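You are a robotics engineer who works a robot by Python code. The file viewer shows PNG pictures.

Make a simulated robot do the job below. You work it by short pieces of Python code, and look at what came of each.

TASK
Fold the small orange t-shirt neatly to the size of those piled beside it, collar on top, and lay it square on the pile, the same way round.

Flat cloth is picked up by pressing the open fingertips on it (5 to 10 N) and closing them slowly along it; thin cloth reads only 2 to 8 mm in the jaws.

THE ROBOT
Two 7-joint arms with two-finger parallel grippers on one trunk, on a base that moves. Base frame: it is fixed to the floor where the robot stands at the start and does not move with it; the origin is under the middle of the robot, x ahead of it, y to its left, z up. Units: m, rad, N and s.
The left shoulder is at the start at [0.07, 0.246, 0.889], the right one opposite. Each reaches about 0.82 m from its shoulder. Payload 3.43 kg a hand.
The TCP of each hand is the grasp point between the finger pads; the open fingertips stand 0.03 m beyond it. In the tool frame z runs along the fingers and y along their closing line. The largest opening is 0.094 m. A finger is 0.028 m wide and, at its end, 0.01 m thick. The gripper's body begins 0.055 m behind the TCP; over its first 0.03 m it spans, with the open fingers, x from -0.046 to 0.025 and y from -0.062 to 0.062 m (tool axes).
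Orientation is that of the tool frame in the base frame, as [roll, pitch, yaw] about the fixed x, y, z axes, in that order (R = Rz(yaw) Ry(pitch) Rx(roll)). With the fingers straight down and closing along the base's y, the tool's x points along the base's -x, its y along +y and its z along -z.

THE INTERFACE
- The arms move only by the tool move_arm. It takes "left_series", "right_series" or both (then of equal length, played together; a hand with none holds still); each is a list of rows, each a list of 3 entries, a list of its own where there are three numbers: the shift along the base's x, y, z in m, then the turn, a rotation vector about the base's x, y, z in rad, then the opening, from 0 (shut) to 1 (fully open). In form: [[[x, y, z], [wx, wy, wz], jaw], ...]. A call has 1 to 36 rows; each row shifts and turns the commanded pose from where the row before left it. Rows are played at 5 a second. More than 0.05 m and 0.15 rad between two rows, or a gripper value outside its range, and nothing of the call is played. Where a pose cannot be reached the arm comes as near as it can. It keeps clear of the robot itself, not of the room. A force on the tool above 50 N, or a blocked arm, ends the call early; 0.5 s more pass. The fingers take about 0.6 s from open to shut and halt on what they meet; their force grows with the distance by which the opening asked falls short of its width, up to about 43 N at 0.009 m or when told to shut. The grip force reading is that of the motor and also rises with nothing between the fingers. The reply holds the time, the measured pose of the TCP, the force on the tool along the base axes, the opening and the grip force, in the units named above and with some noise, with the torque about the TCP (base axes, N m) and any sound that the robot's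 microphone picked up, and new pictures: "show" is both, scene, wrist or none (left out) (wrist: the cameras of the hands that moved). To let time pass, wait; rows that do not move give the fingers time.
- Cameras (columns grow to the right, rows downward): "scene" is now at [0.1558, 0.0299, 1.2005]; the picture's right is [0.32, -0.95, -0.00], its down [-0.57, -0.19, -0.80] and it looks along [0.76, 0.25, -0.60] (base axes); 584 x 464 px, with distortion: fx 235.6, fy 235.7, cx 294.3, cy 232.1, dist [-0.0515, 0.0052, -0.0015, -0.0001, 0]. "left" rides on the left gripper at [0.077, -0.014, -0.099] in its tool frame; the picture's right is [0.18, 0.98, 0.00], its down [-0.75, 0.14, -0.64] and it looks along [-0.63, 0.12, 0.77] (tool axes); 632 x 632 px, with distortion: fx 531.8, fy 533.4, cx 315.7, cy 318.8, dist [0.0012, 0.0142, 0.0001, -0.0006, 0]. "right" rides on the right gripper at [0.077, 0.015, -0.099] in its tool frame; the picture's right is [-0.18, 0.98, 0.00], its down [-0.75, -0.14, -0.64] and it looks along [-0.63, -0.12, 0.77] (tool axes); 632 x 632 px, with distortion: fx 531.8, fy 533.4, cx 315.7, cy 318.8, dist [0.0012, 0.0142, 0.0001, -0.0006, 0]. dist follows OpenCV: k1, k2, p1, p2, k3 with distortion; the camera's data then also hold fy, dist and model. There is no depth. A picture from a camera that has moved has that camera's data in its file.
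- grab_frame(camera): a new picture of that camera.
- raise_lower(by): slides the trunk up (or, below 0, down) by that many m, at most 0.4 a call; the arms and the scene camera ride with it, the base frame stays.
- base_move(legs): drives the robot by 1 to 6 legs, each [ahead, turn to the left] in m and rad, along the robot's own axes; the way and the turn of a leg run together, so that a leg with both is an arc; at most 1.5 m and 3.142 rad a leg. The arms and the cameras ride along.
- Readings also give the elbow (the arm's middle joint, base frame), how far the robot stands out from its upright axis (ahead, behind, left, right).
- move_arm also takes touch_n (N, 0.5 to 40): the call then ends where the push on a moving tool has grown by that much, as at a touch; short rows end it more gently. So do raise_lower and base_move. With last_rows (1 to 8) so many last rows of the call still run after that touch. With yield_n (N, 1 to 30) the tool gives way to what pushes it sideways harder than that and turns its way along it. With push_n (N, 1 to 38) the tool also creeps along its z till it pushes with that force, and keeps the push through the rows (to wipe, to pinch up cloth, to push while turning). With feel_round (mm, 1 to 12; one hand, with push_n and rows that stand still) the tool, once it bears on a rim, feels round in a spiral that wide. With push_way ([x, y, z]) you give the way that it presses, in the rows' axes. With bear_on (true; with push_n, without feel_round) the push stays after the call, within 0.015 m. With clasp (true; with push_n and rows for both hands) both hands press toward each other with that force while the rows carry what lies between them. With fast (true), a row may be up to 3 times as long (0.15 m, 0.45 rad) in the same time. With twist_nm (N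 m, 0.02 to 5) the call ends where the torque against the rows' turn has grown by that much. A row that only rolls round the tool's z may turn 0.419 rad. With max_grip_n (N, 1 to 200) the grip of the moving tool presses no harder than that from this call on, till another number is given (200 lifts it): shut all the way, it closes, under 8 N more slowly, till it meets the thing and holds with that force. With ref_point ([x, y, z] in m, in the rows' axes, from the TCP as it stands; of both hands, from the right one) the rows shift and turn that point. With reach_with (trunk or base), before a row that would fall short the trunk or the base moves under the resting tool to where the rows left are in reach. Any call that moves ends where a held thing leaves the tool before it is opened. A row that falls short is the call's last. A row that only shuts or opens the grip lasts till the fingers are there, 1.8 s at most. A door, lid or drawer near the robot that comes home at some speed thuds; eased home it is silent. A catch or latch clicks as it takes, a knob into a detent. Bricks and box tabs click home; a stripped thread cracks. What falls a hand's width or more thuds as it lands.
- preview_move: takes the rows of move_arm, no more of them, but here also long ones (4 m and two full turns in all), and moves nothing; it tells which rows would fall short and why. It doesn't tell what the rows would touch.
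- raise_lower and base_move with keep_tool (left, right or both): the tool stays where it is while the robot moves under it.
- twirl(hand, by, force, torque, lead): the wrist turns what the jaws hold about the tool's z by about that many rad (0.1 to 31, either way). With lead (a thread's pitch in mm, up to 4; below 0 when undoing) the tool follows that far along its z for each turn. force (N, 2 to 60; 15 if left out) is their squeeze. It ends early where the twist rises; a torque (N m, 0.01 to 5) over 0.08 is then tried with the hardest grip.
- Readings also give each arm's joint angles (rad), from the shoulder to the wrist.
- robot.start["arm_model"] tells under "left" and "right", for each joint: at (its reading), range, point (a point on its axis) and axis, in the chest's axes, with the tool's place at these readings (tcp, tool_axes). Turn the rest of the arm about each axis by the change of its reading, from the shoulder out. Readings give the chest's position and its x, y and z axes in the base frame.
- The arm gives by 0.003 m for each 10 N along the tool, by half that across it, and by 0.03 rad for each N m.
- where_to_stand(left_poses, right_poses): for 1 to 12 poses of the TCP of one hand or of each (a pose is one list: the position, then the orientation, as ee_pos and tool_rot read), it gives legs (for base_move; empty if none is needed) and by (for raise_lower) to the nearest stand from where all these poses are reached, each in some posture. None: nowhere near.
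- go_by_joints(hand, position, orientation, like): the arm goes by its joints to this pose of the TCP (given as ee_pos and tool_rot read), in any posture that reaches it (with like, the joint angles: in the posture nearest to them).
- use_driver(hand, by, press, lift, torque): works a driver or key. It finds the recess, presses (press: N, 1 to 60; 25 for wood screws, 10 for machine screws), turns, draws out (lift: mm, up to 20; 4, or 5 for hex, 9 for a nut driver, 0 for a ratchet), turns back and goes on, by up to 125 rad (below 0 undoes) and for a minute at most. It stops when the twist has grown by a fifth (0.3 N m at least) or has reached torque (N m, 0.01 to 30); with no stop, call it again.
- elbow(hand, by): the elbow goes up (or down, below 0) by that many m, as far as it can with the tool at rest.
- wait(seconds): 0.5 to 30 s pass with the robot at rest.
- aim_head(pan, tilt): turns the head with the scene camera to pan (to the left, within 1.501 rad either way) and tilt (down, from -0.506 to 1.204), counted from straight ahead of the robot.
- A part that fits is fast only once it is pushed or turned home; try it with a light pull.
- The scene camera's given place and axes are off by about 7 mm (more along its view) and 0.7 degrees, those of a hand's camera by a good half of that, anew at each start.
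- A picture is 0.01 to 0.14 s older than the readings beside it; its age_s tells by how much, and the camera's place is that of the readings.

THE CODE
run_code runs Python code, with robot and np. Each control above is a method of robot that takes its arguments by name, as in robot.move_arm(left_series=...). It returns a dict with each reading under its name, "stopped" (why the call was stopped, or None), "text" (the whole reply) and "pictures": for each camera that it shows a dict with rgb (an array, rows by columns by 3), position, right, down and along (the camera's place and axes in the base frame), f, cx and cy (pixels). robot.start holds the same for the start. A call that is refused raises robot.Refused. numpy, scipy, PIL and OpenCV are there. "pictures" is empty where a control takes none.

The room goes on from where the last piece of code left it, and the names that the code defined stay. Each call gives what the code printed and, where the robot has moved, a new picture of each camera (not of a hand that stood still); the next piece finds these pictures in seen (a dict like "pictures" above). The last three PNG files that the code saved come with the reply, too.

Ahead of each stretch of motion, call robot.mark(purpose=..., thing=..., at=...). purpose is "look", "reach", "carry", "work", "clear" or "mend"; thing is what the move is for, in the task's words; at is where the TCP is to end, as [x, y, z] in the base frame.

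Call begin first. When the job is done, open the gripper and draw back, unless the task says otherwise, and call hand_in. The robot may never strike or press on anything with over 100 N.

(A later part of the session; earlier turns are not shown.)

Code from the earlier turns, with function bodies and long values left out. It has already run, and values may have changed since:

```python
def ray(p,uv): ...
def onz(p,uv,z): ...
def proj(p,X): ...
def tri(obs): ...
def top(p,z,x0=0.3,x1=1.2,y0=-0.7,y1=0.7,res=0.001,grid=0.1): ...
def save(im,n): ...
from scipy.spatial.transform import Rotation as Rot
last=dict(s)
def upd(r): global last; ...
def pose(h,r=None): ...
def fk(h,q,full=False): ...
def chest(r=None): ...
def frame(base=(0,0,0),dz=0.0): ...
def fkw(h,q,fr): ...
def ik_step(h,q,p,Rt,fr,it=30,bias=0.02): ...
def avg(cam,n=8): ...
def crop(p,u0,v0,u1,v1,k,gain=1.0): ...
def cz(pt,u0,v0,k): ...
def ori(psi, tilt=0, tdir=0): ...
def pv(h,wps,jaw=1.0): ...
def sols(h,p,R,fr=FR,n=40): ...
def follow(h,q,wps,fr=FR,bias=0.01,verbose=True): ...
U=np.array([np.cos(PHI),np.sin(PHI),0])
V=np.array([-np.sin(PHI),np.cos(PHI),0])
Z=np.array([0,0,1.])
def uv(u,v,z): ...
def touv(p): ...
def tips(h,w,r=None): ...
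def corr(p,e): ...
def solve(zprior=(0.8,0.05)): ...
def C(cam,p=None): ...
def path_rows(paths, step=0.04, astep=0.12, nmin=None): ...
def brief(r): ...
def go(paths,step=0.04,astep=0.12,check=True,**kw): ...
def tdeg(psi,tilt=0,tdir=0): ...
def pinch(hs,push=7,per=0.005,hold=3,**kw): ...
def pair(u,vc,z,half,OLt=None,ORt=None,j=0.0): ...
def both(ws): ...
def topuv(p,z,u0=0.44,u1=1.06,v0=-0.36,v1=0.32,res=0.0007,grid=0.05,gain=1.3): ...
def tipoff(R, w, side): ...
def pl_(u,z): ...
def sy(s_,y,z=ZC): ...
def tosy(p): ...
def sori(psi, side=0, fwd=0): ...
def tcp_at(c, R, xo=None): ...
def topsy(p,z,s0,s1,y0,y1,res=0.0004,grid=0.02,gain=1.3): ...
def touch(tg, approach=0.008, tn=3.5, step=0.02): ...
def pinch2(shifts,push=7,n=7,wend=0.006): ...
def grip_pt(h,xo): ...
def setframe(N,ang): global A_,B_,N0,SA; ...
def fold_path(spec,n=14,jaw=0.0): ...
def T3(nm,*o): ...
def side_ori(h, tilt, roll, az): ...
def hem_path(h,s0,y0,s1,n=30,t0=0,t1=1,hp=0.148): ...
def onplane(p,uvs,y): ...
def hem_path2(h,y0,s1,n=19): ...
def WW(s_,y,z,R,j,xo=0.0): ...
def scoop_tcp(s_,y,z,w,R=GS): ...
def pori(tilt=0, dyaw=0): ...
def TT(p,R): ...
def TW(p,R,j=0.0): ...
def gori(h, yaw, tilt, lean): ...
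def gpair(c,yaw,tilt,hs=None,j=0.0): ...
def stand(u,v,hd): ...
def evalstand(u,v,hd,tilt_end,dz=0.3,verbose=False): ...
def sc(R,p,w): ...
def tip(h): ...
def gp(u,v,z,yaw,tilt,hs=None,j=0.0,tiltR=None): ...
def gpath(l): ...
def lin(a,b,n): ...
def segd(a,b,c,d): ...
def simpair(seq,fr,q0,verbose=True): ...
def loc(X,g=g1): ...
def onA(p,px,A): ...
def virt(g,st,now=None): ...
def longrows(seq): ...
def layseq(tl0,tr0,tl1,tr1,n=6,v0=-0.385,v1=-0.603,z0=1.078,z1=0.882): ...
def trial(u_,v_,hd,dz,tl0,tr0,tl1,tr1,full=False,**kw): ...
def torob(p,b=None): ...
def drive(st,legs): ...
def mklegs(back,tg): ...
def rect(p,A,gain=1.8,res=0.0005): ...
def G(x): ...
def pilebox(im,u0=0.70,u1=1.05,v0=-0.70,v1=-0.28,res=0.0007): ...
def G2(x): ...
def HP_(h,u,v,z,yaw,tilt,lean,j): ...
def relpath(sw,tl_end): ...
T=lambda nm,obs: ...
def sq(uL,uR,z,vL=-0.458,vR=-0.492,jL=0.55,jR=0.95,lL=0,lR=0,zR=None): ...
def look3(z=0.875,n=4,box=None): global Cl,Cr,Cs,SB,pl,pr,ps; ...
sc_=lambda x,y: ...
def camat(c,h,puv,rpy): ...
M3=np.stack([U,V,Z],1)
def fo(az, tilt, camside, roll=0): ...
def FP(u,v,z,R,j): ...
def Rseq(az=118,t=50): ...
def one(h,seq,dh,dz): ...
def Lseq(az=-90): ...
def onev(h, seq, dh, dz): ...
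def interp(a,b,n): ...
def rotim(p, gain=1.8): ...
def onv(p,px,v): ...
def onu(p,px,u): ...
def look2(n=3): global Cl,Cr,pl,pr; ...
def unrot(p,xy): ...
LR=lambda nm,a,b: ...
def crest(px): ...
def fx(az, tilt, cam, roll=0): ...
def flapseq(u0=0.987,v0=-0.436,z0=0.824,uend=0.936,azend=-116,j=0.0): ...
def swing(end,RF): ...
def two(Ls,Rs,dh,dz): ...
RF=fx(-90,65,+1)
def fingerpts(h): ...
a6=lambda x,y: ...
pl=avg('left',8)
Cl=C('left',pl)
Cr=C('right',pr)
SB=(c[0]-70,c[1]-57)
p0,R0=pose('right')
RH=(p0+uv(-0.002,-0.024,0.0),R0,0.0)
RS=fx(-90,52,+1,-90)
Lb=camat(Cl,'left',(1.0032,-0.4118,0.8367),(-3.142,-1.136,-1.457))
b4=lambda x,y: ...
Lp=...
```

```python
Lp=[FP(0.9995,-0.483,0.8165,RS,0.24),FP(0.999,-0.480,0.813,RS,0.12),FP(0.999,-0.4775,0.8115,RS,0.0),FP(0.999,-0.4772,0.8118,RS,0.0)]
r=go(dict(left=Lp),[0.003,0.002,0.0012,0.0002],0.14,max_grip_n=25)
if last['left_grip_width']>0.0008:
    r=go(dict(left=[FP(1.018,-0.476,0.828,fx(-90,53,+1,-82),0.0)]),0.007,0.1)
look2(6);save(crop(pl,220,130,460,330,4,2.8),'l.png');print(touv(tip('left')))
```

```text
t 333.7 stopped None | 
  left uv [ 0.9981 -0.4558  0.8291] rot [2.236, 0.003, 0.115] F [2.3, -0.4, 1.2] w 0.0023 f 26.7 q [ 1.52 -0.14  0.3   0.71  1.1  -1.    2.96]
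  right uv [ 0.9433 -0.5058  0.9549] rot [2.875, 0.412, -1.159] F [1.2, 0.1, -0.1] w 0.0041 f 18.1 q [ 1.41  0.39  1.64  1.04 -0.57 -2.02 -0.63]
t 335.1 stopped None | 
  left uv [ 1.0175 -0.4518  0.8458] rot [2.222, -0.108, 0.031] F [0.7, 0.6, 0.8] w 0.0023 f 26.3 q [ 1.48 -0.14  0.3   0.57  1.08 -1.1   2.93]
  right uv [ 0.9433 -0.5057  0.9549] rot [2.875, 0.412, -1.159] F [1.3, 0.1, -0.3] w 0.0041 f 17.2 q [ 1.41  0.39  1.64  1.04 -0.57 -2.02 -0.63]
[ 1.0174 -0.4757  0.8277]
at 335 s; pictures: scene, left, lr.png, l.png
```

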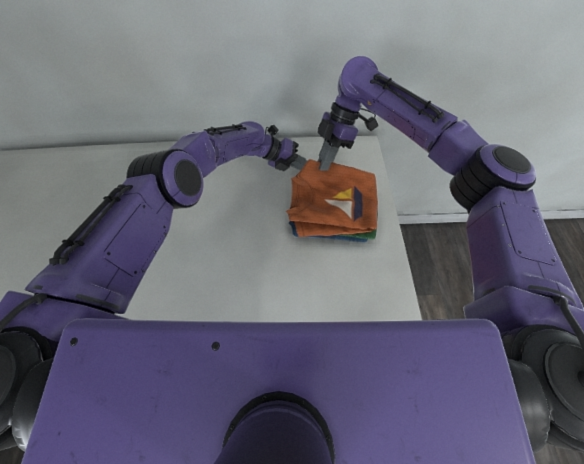

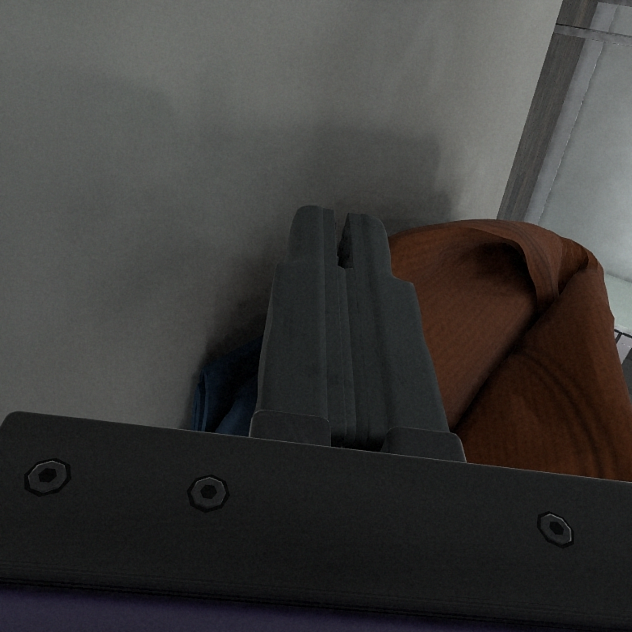

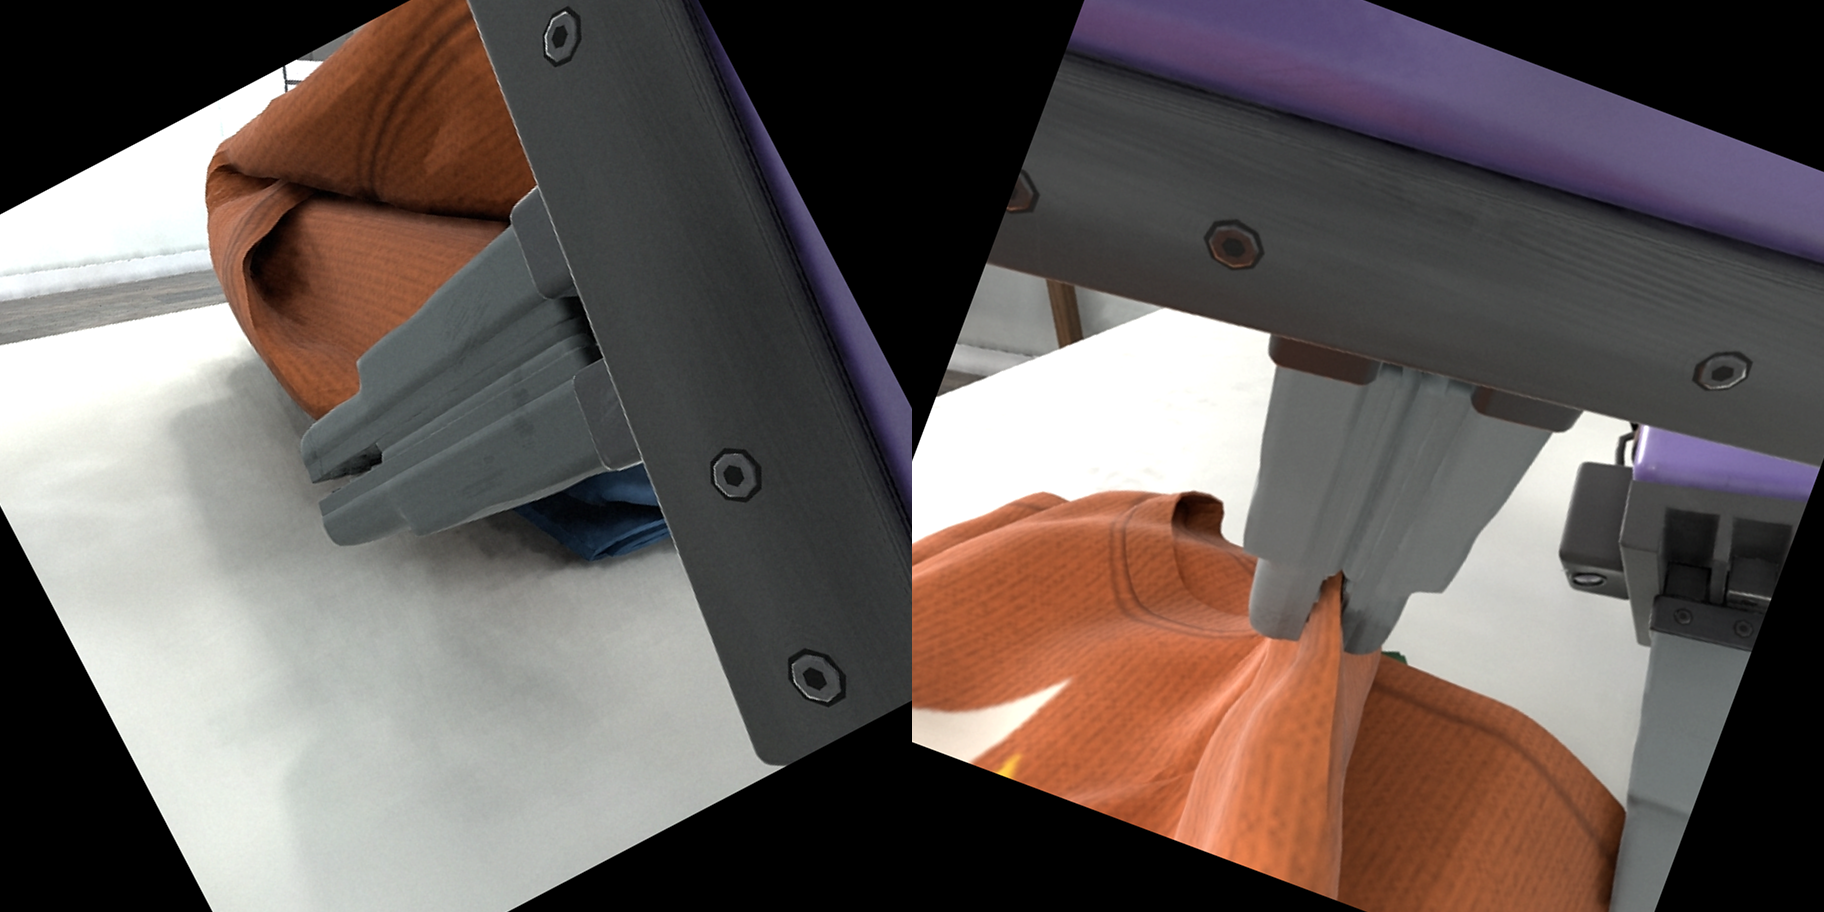

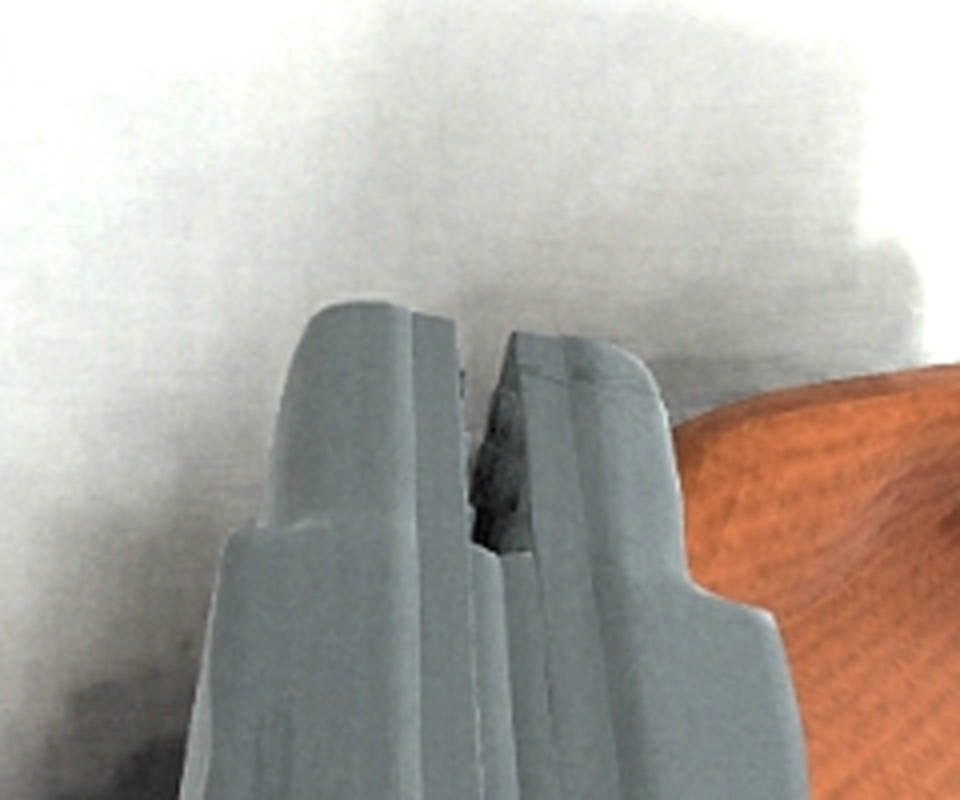

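```python
GO=np.array([-0.010,0,0.022])
def GP_(u,v,z,R,j): return (uv(u,v,z)-R.apply(GO),R,j)
p,R=pose('left');print(touv(p+R.apply(GO)))
K=[(1.019,-0.469,0.848,-82,56,-76),(1.019,-0.468,0.874,-80,59,-58),(1.002,-0.466,0.896,-84,62,-25),(0.977,-0.463,0.902,-90,65,8),(0.951,-0.460,0.892,-94,67,45),(0.930,-0.458,0.873,-97,68,82)]
FL=[GP_(u,v,z,fx(az,t,+1,ro),0.0) for u,v,z,az,t,ro in K]
print(robot.preview_move(**path_rows(dict(left=FL),0.012,0.14))['text'][:300])
robot.mark(purpose='mend',thing='small orange t-shirt',at=[float(a) for a in FL[-1][0]])
r=go(dict(left=FL[:4]),0.012,0.14)
look2(4)
```

```text
[ 1.0076 -0.4685  0.8315]
every row is in reach
t 338.8 stopped None | 
  left uv [ 0.9757 -0.4472  0.9206] rot [-2.845, -1.117, -1.78] F [2.4, 0.4, 0.5] w 0.0024 f 27.0 q [ 1.71  0.17  0.63  1.14  0.98 -0.91  1.06]
  right uv [ 0.9433 -0.5057  0.9548] rot [2.875, 0.412, -1.159] F [1.1, 0.5, -0.2] w 0.0041 f 18.2 q [ 1.41  0.39  1.64  1.04 -0.57 -2.02 -0.64]
at 339 s; pictures: scene, left, lr.png
```

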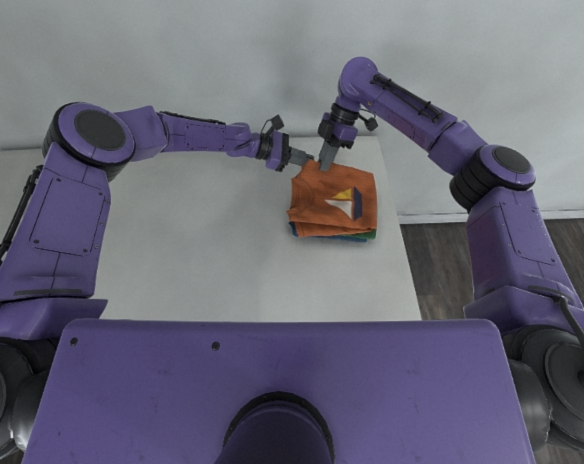

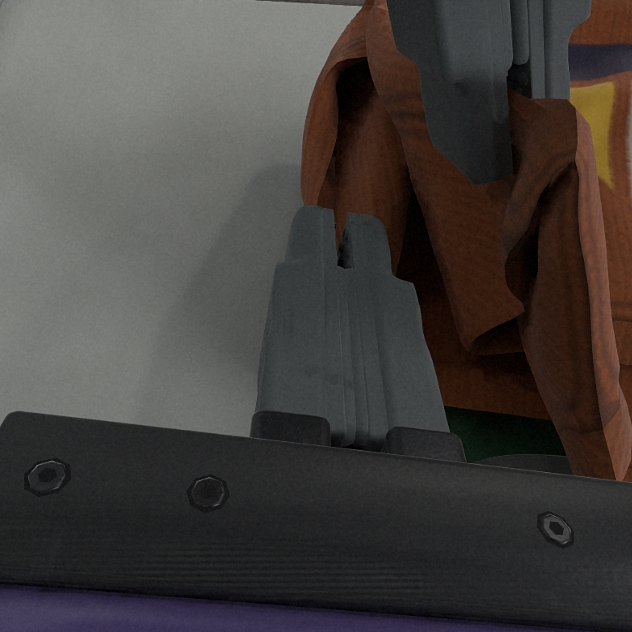

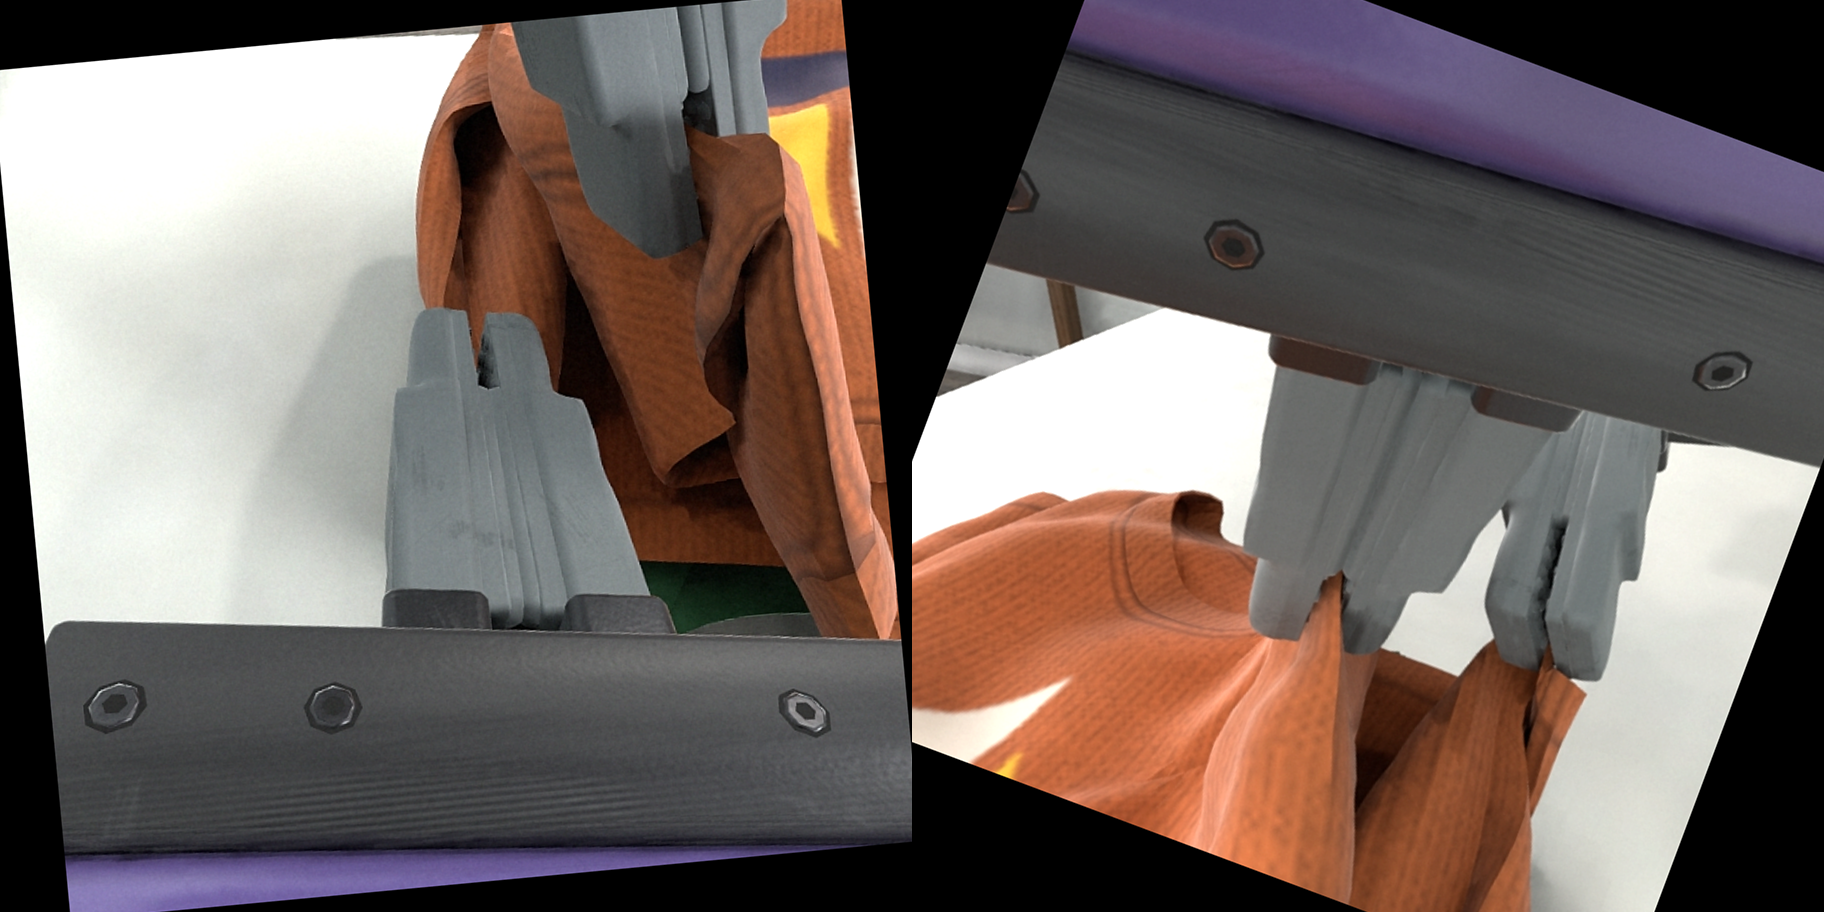

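```python
K=[(0.952,-0.458,0.893,-94,67,45),(0.927,-0.453,0.875,-97,68,80)]
FL2=[GP_(u,v,z,fx(az,t,+1,ro),0.0) for u,v,z,az,t,ro in K]
r=go(dict(left=FL2),0.010,0.13)
look2(4)
```

```text
t 341.5 stopped None | 
  left uv [ 0.9215 -0.4325  0.8881] rot [-1.953, -0.148, -3.077] F [7.7, 0.7, 10.5] w 0.0022 f 26.3 q [ 1.57  0.34  0.82  1.26  0.7  -0.89 -0.25]
  right uv [ 0.9431 -0.5057  0.9549] rot [2.875, 0.412, -1.159] F [1.4, 0.7, -0.1] w 0.0041 f 17.9 q [ 1.41  0.39  1.64  1.04 -0.57 -2.01 -0.64]
at 342 s; pictures: scene, left, lr.png
```

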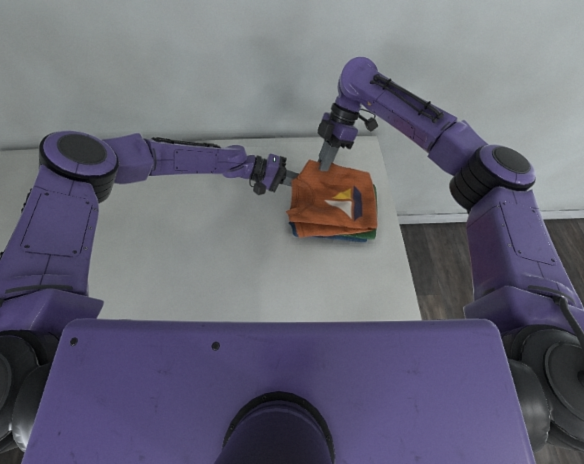

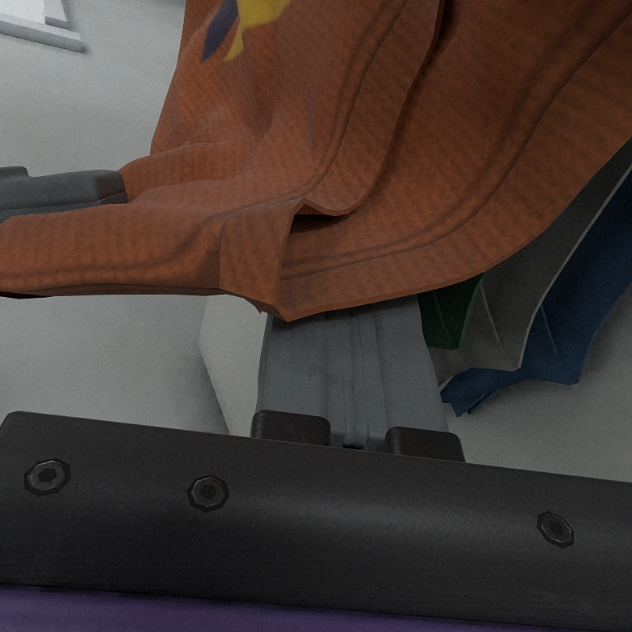

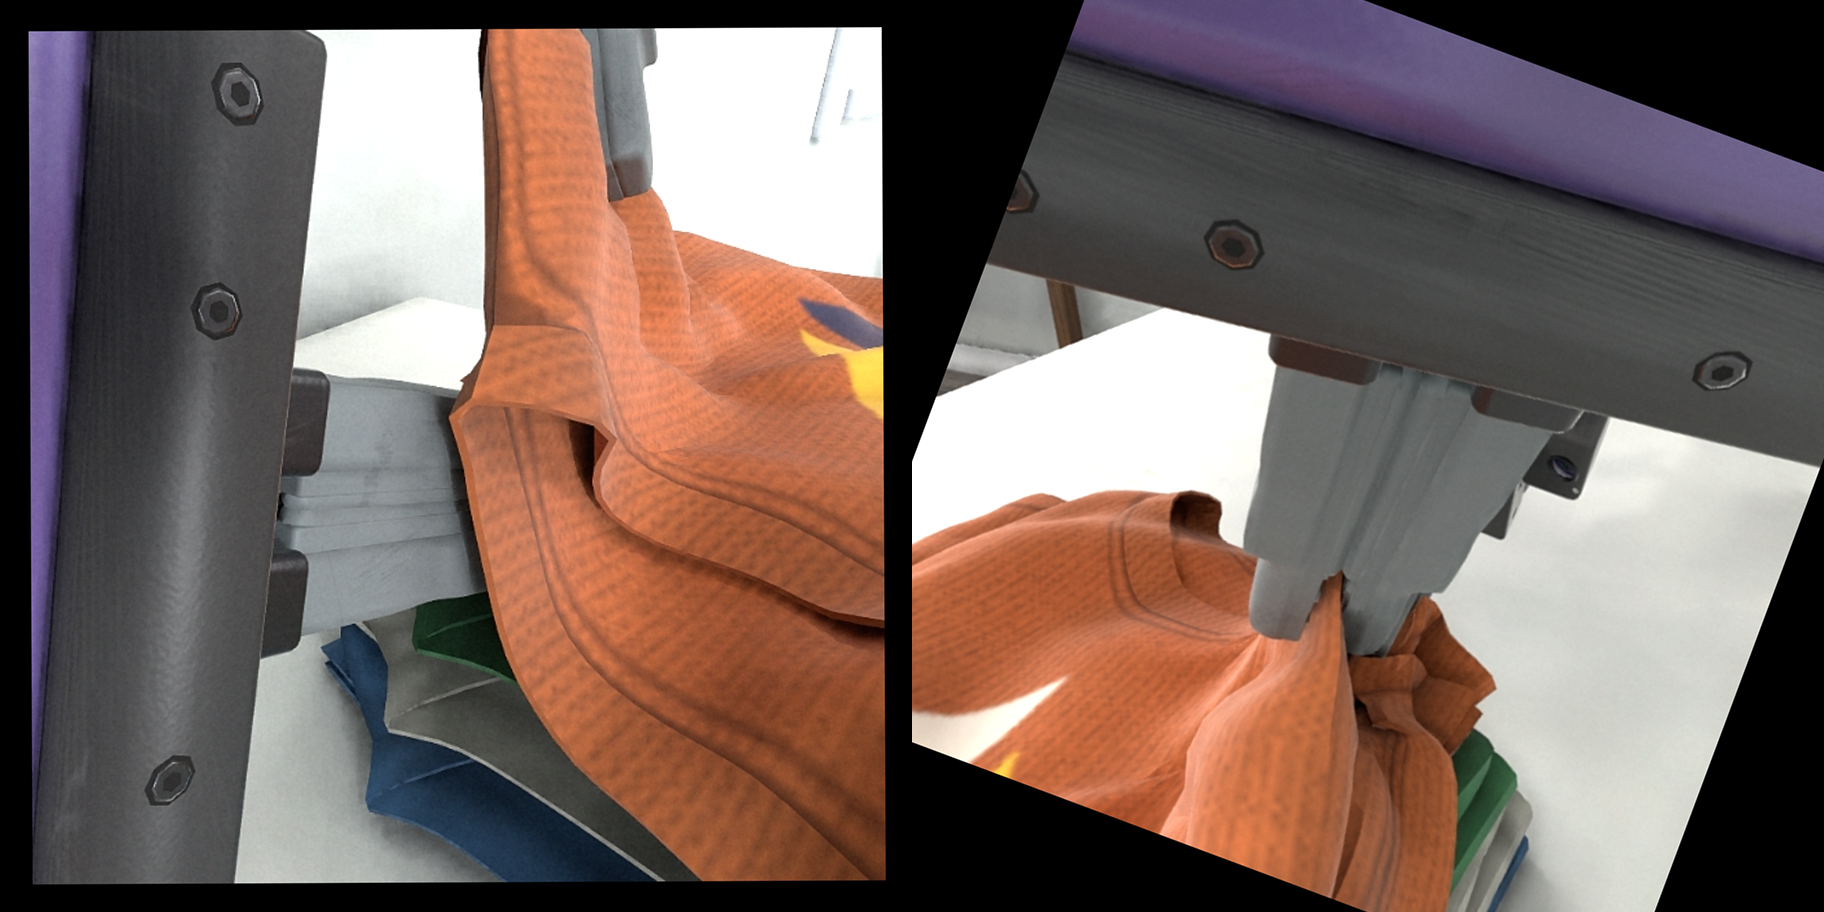

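```python
ps=avg('scene',10);Cs=C('scene',ps);pr=avg('right',8);Cr=C('right',pr)
save(crop(ps,SB[0],SB[1],SB[0]+140,SB[1]+115,7,1.3),'s.png')
save(crop(pr,100,0,360,260,4,2.2)[::-1,::-1].copy(),'r.png')
save(np.hstack([pilebox(topuv(c,z,0.70,1.05,-0.70,-0.28,0.0007,0.05,g)) for c,z,g in((Cs,0.85,1.3),(Cr,0.855,1.8))]),'top.png')
print(touv(tip('left')),last['left_ft_torque'])
```

```text
[ 0.9184 -0.4602  0.877 ] [-0.24, 0.0, -0.25]
at 342 s; pictures: s.png, r.png, top.png
```

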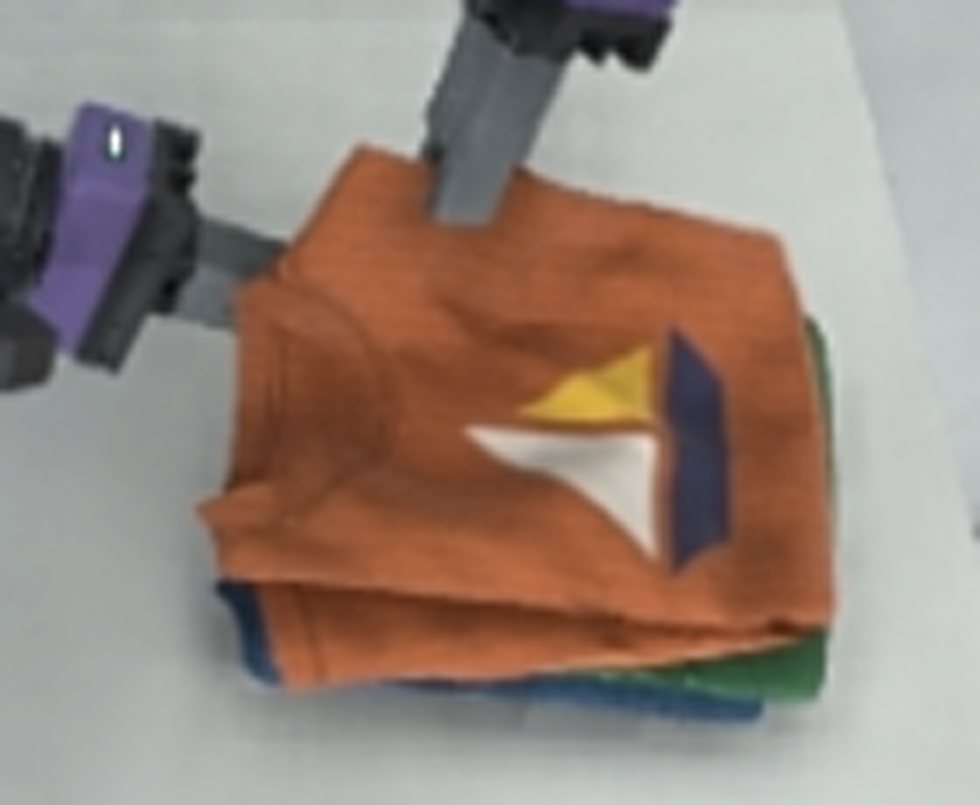

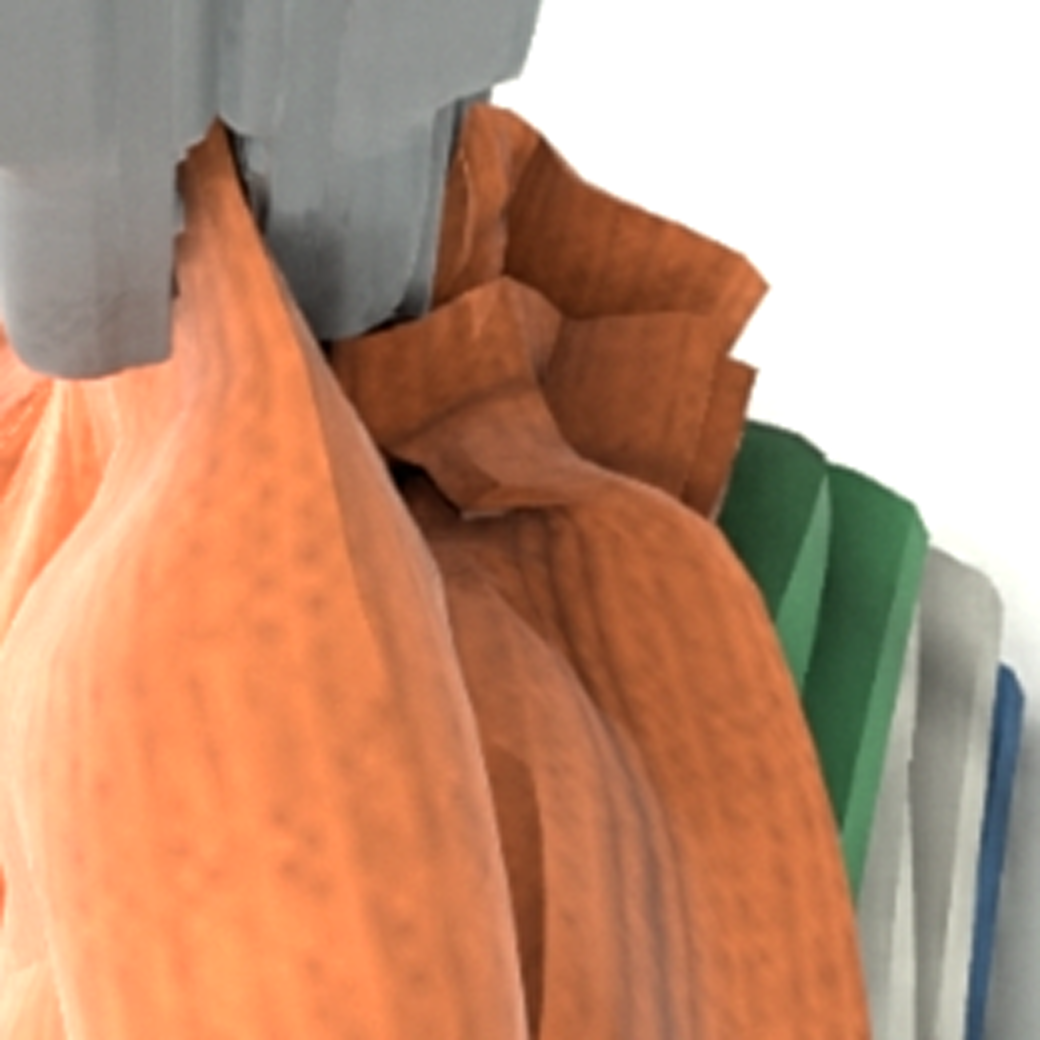

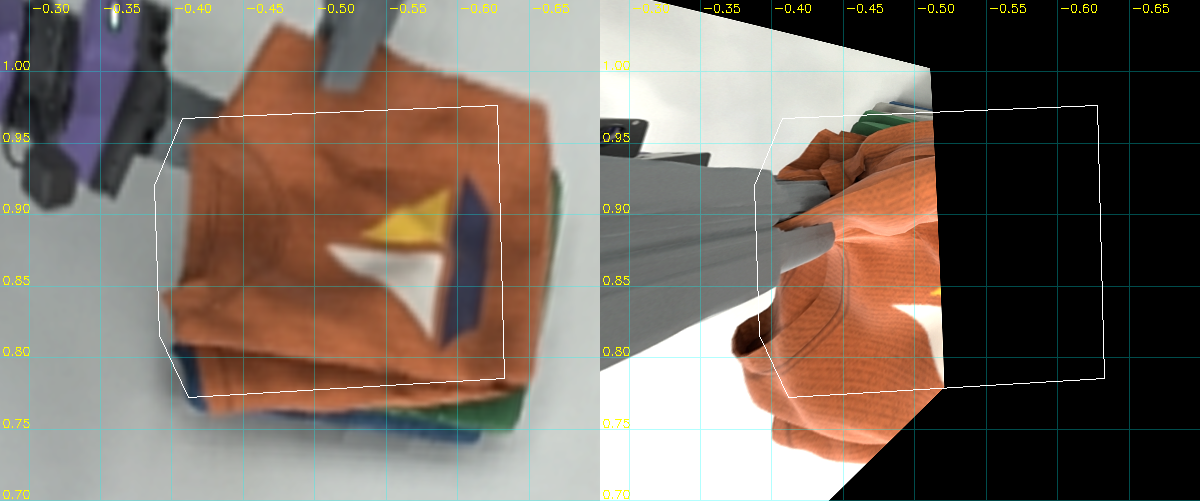

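```python
pL,RL0=pose('left');zL=RL0.apply([0,0,1]);pR,RR0=pose('right');print(touv(tip('right')))
axv=np.cos(np.radians(100))*U+np.sin(np.radians(100))*V
RR1=Rot.from_rotvec(np.radians(-14)*Z)*Rot.from_rotvec(np.radians(5)*axv)*RR0
RR2=Rot.from_rotvec(np.radians(-22)*Z)*Rot.from_rotvec(np.radians(12)*axv)*Rot.from_rotvec(np.radians(-10)*U)*RR0
print(np.round(M3.T@RR2.as_matrix(),2))
R1p=FP(0.964,-0.497,0.910,RR1,0.0);R2p=FP(0.982,-0.497,0.884,RR2,0.0)
print(robot.preview_move(**path_rows(dict(right=[R1p,R2p]),0.012,0.14))['text'][:300])
robot.mark(purpose='mend',thing='small orange t-shirt',at=[float(a) for a in R1p[0]])
r=go(dict(left=[(pL+0.003*Z,RL0,0.0),(pL+0.007*Z,RL0,0.15),(pL+0.008*Z-0.002*zL,RL0,0.15),(pL+0.006*Z-0.03*zL,RL0,0.15),(pL+0.002*Z-0.075*zL,RL0,0.15)],right=[R1p]*5),[0.01,0.002,0.001,0.007,0.015],0.1)
look2(4)
```

```text
[ 0.9322 -0.4969  0.9284]
[[-0.15 -0.87 -0.47]
 [-0.95  0.01  0.3 ]
 [-0.26  0.49 -0.83]]
right hand would fall short: row 6, 7 (row 6: the arm is stretched; short by 0.005 m and 0.035 rad; no clear posture reaches the last pose from here; it does with the base 0.1 m ahead and 0.0 to the left; it does with the tool turned by [-0.017, -0.506, -0.14] rad about the base axes; with reach_wit
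t 345.3 stopped None | 
  left uv [ 0.9271 -0.3628  0.9141] rot [-1.967, -0.161, -3.079] F [2.2, 0.4, 1.2] w 0.0142 f 0.0 q [ 1.68  0.5   0.76  1.36  0.66 -1.   -0.18]
  right uv [ 0.9747 -0.5083  0.9357] rot [2.78, 0.421, -1.442] F [0.4, 0.7, -0.3] w 0.0041 f 18.0 q [ 1.4   0.27  1.62  0.75 -0.51 -1.99 -0.58]
at 345 s; pictures: scene, right, left, lr.png
```

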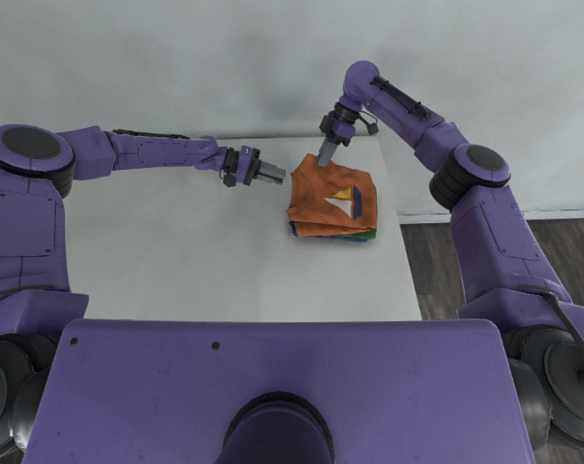

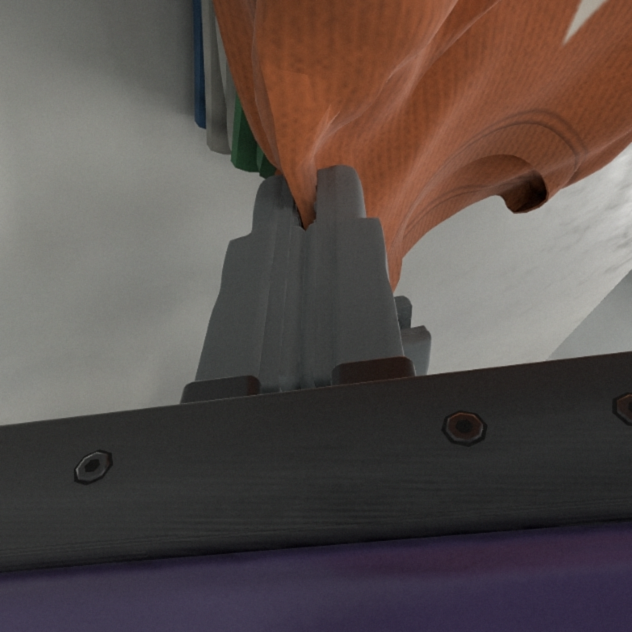

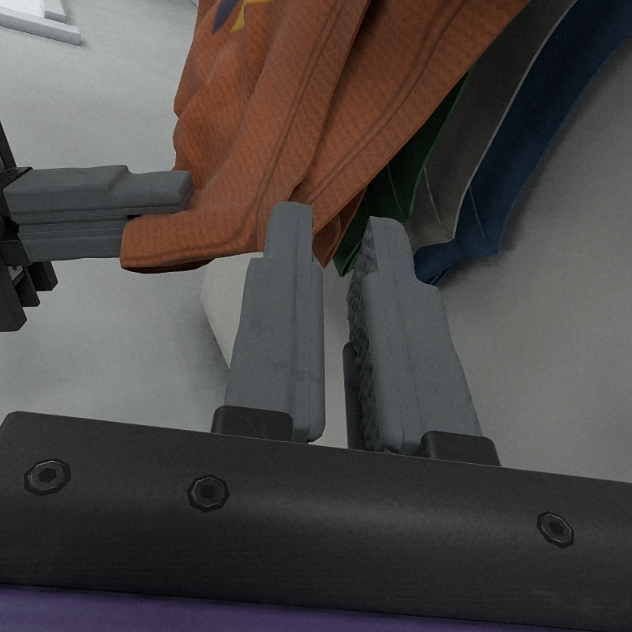

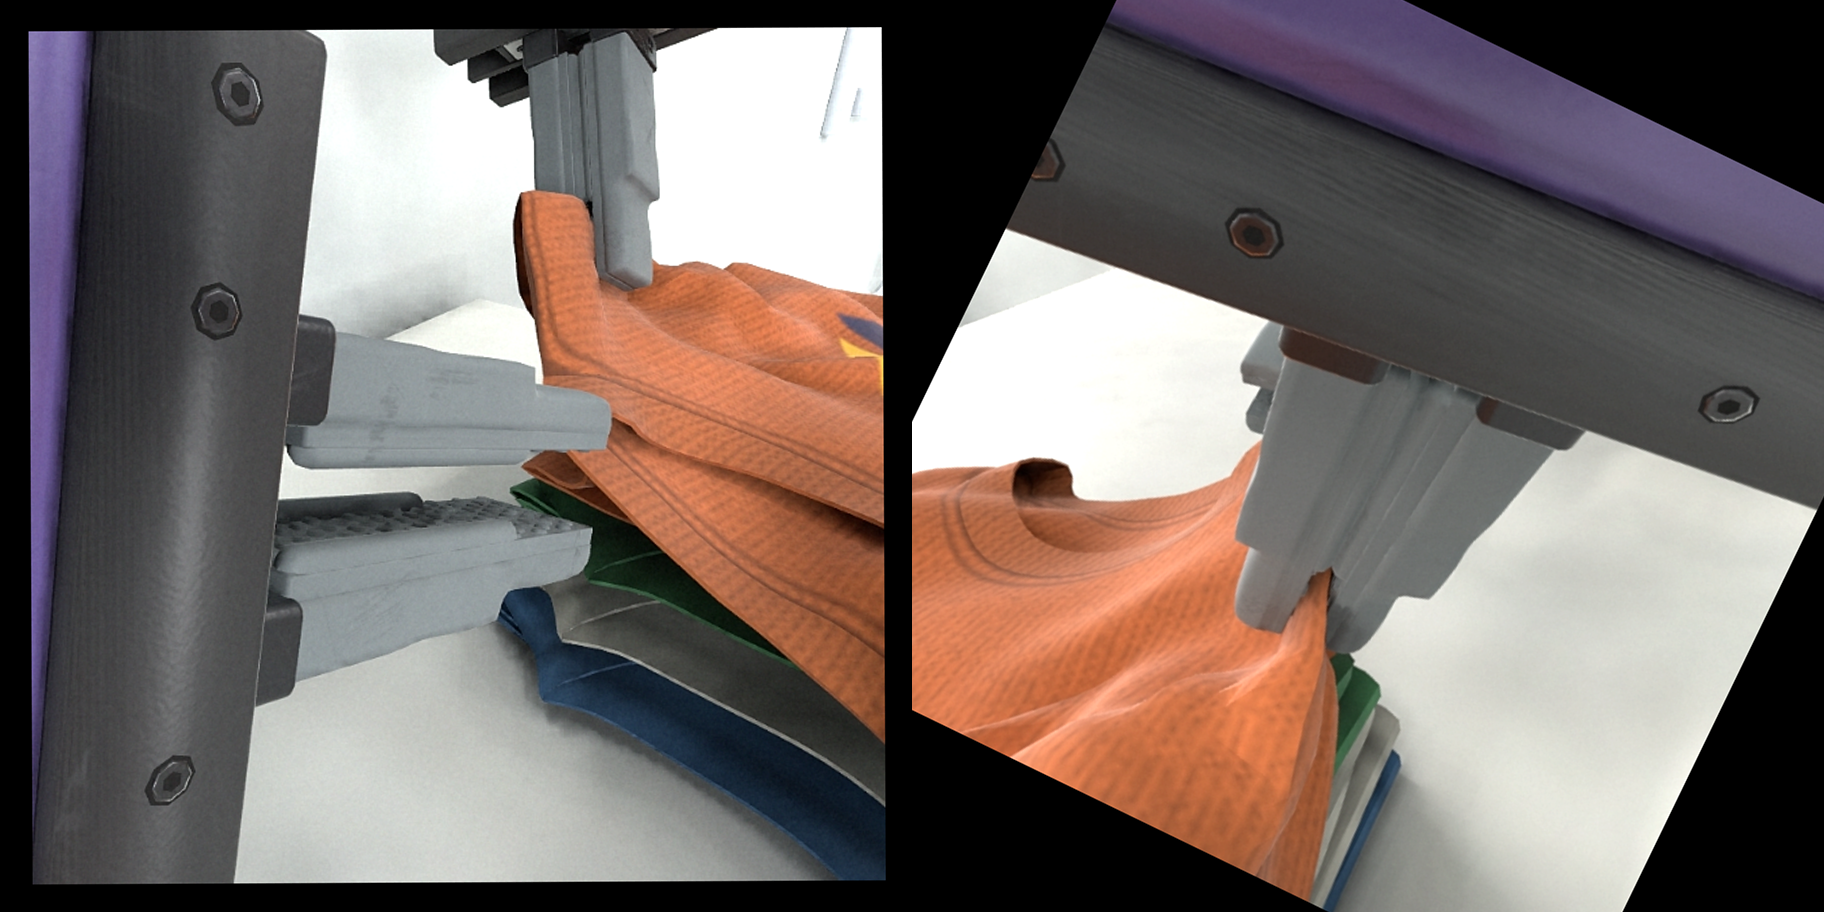

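```python
RR3=Rot.from_rotvec(np.radians(-20)*Z)*Rot.from_rotvec(np.radians(2)*axv)*Rot.from_rotvec(np.radians(-8)*U)*RR0
RR4=Rot.from_rotvec(np.radians(-20)*Z)*Rot.from_rotvec(np.radians(-14)*axv)*Rot.from_rotvec(np.radians(-12)*U)*RR0
print(np.round(M3.T@RR3.as_matrix(),2),np.round(M3.T@RR4.as_matrix(),2))
Rp=[FP(0.975,-0.498,0.894,RR3,0.0),FP(0.979,-0.498,0.882,RR3,0.0),FP(0.979,-0.498,0.884,RR3,0.25),FP(0.981,-0.498,0.886,RR3,0.25),FP(1.012,-0.498,0.884,RR4,0.25),FP(1.03,-0.50,0.925,RR4,0.25)]
La_=(*pose('left'),0.15);Lb_=FP(0.80,-0.35,0.94,fo(-90,30,-1),0.5)
Lp=interp(La_,Lb_,6)
rows=path_rows(dict(left=Lp,right=Rp),[0.03,0.03,0.012,0.012,0.008,0.02],0.14);print(len(rows['left_series']),robot.preview_move(**rows)['text'][:300])
```

```text
[[-0.08 -0.95 -0.32]
 [-0.96 -0.02  0.29]
 [-0.28  0.32 -0.9 ]] [[-0.02 -1.   -0.08]
 [-0.98  0.01  0.18]
 [-0.18  0.08 -0.98]]
14 every row is in reach
at 345 s; pictures: scene
```

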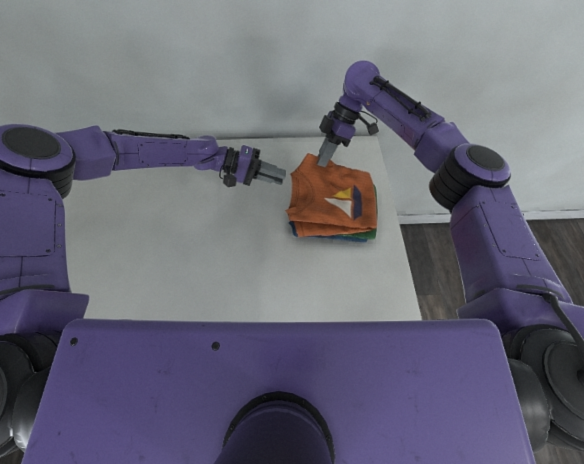

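```python
robot.mark(purpose='mend',thing='small orange t-shirt',at=[float(a) for a in Rp[1][0]])
r=go(dict(left=Lp[:4],right=Rp[:4]),[0.012,0.012,0.012,0.012],0.1)
if last['right_grip_width']>0.018:
    robot.mark(purpose='clear',thing='small orange t-shirt',at=[float(a) for a in Rp[-1][0]])
    r=go(dict(left=Lp[4:],right=Rp[4:]),[0.008,0.015],0.12)
look3(0.87)
```

```text
t 347.6 stopped None | 
  left uv [ 0.8428 -0.344   0.9489] rot [-2.396, -0.059, -3.03] F [1.8, 1.1, 0.6] w 0.0362 f 0.1 q [ 2.24  0.42  0.44  1.94  0.48 -0.52 -0.15]
  right uv [ 0.9905 -0.5062  0.913 ] rot [2.8, 0.281, -1.529] F [0.1, 0.1, -0.5] w 0.0232 f 0.2 q [ 1.41  0.16  1.54  0.61 -0.59 -1.95 -0.53]
t 349.5 stopped None | 
  left uv [ 0.8003 -0.3353  0.9653] rot [-2.623, -0.002, -3.026] F [1.7, 0.0, 0.9] w 0.0472 f 0.0 q [ 2.5   0.23  0.37  2.15  0.45 -0.39 -0.04]
  right uv [ 1.0329 -0.5056  0.9542] rot [3.056, 0.178, -1.476] F [-0.2, 0.5, -0.7] w 0.0232 f 0.0 q [ 1.51  0.17  1.52  0.69 -0.81 -1.78 -0.54]
at 349 s; pictures: scene, right, left, s.png, top.png
```

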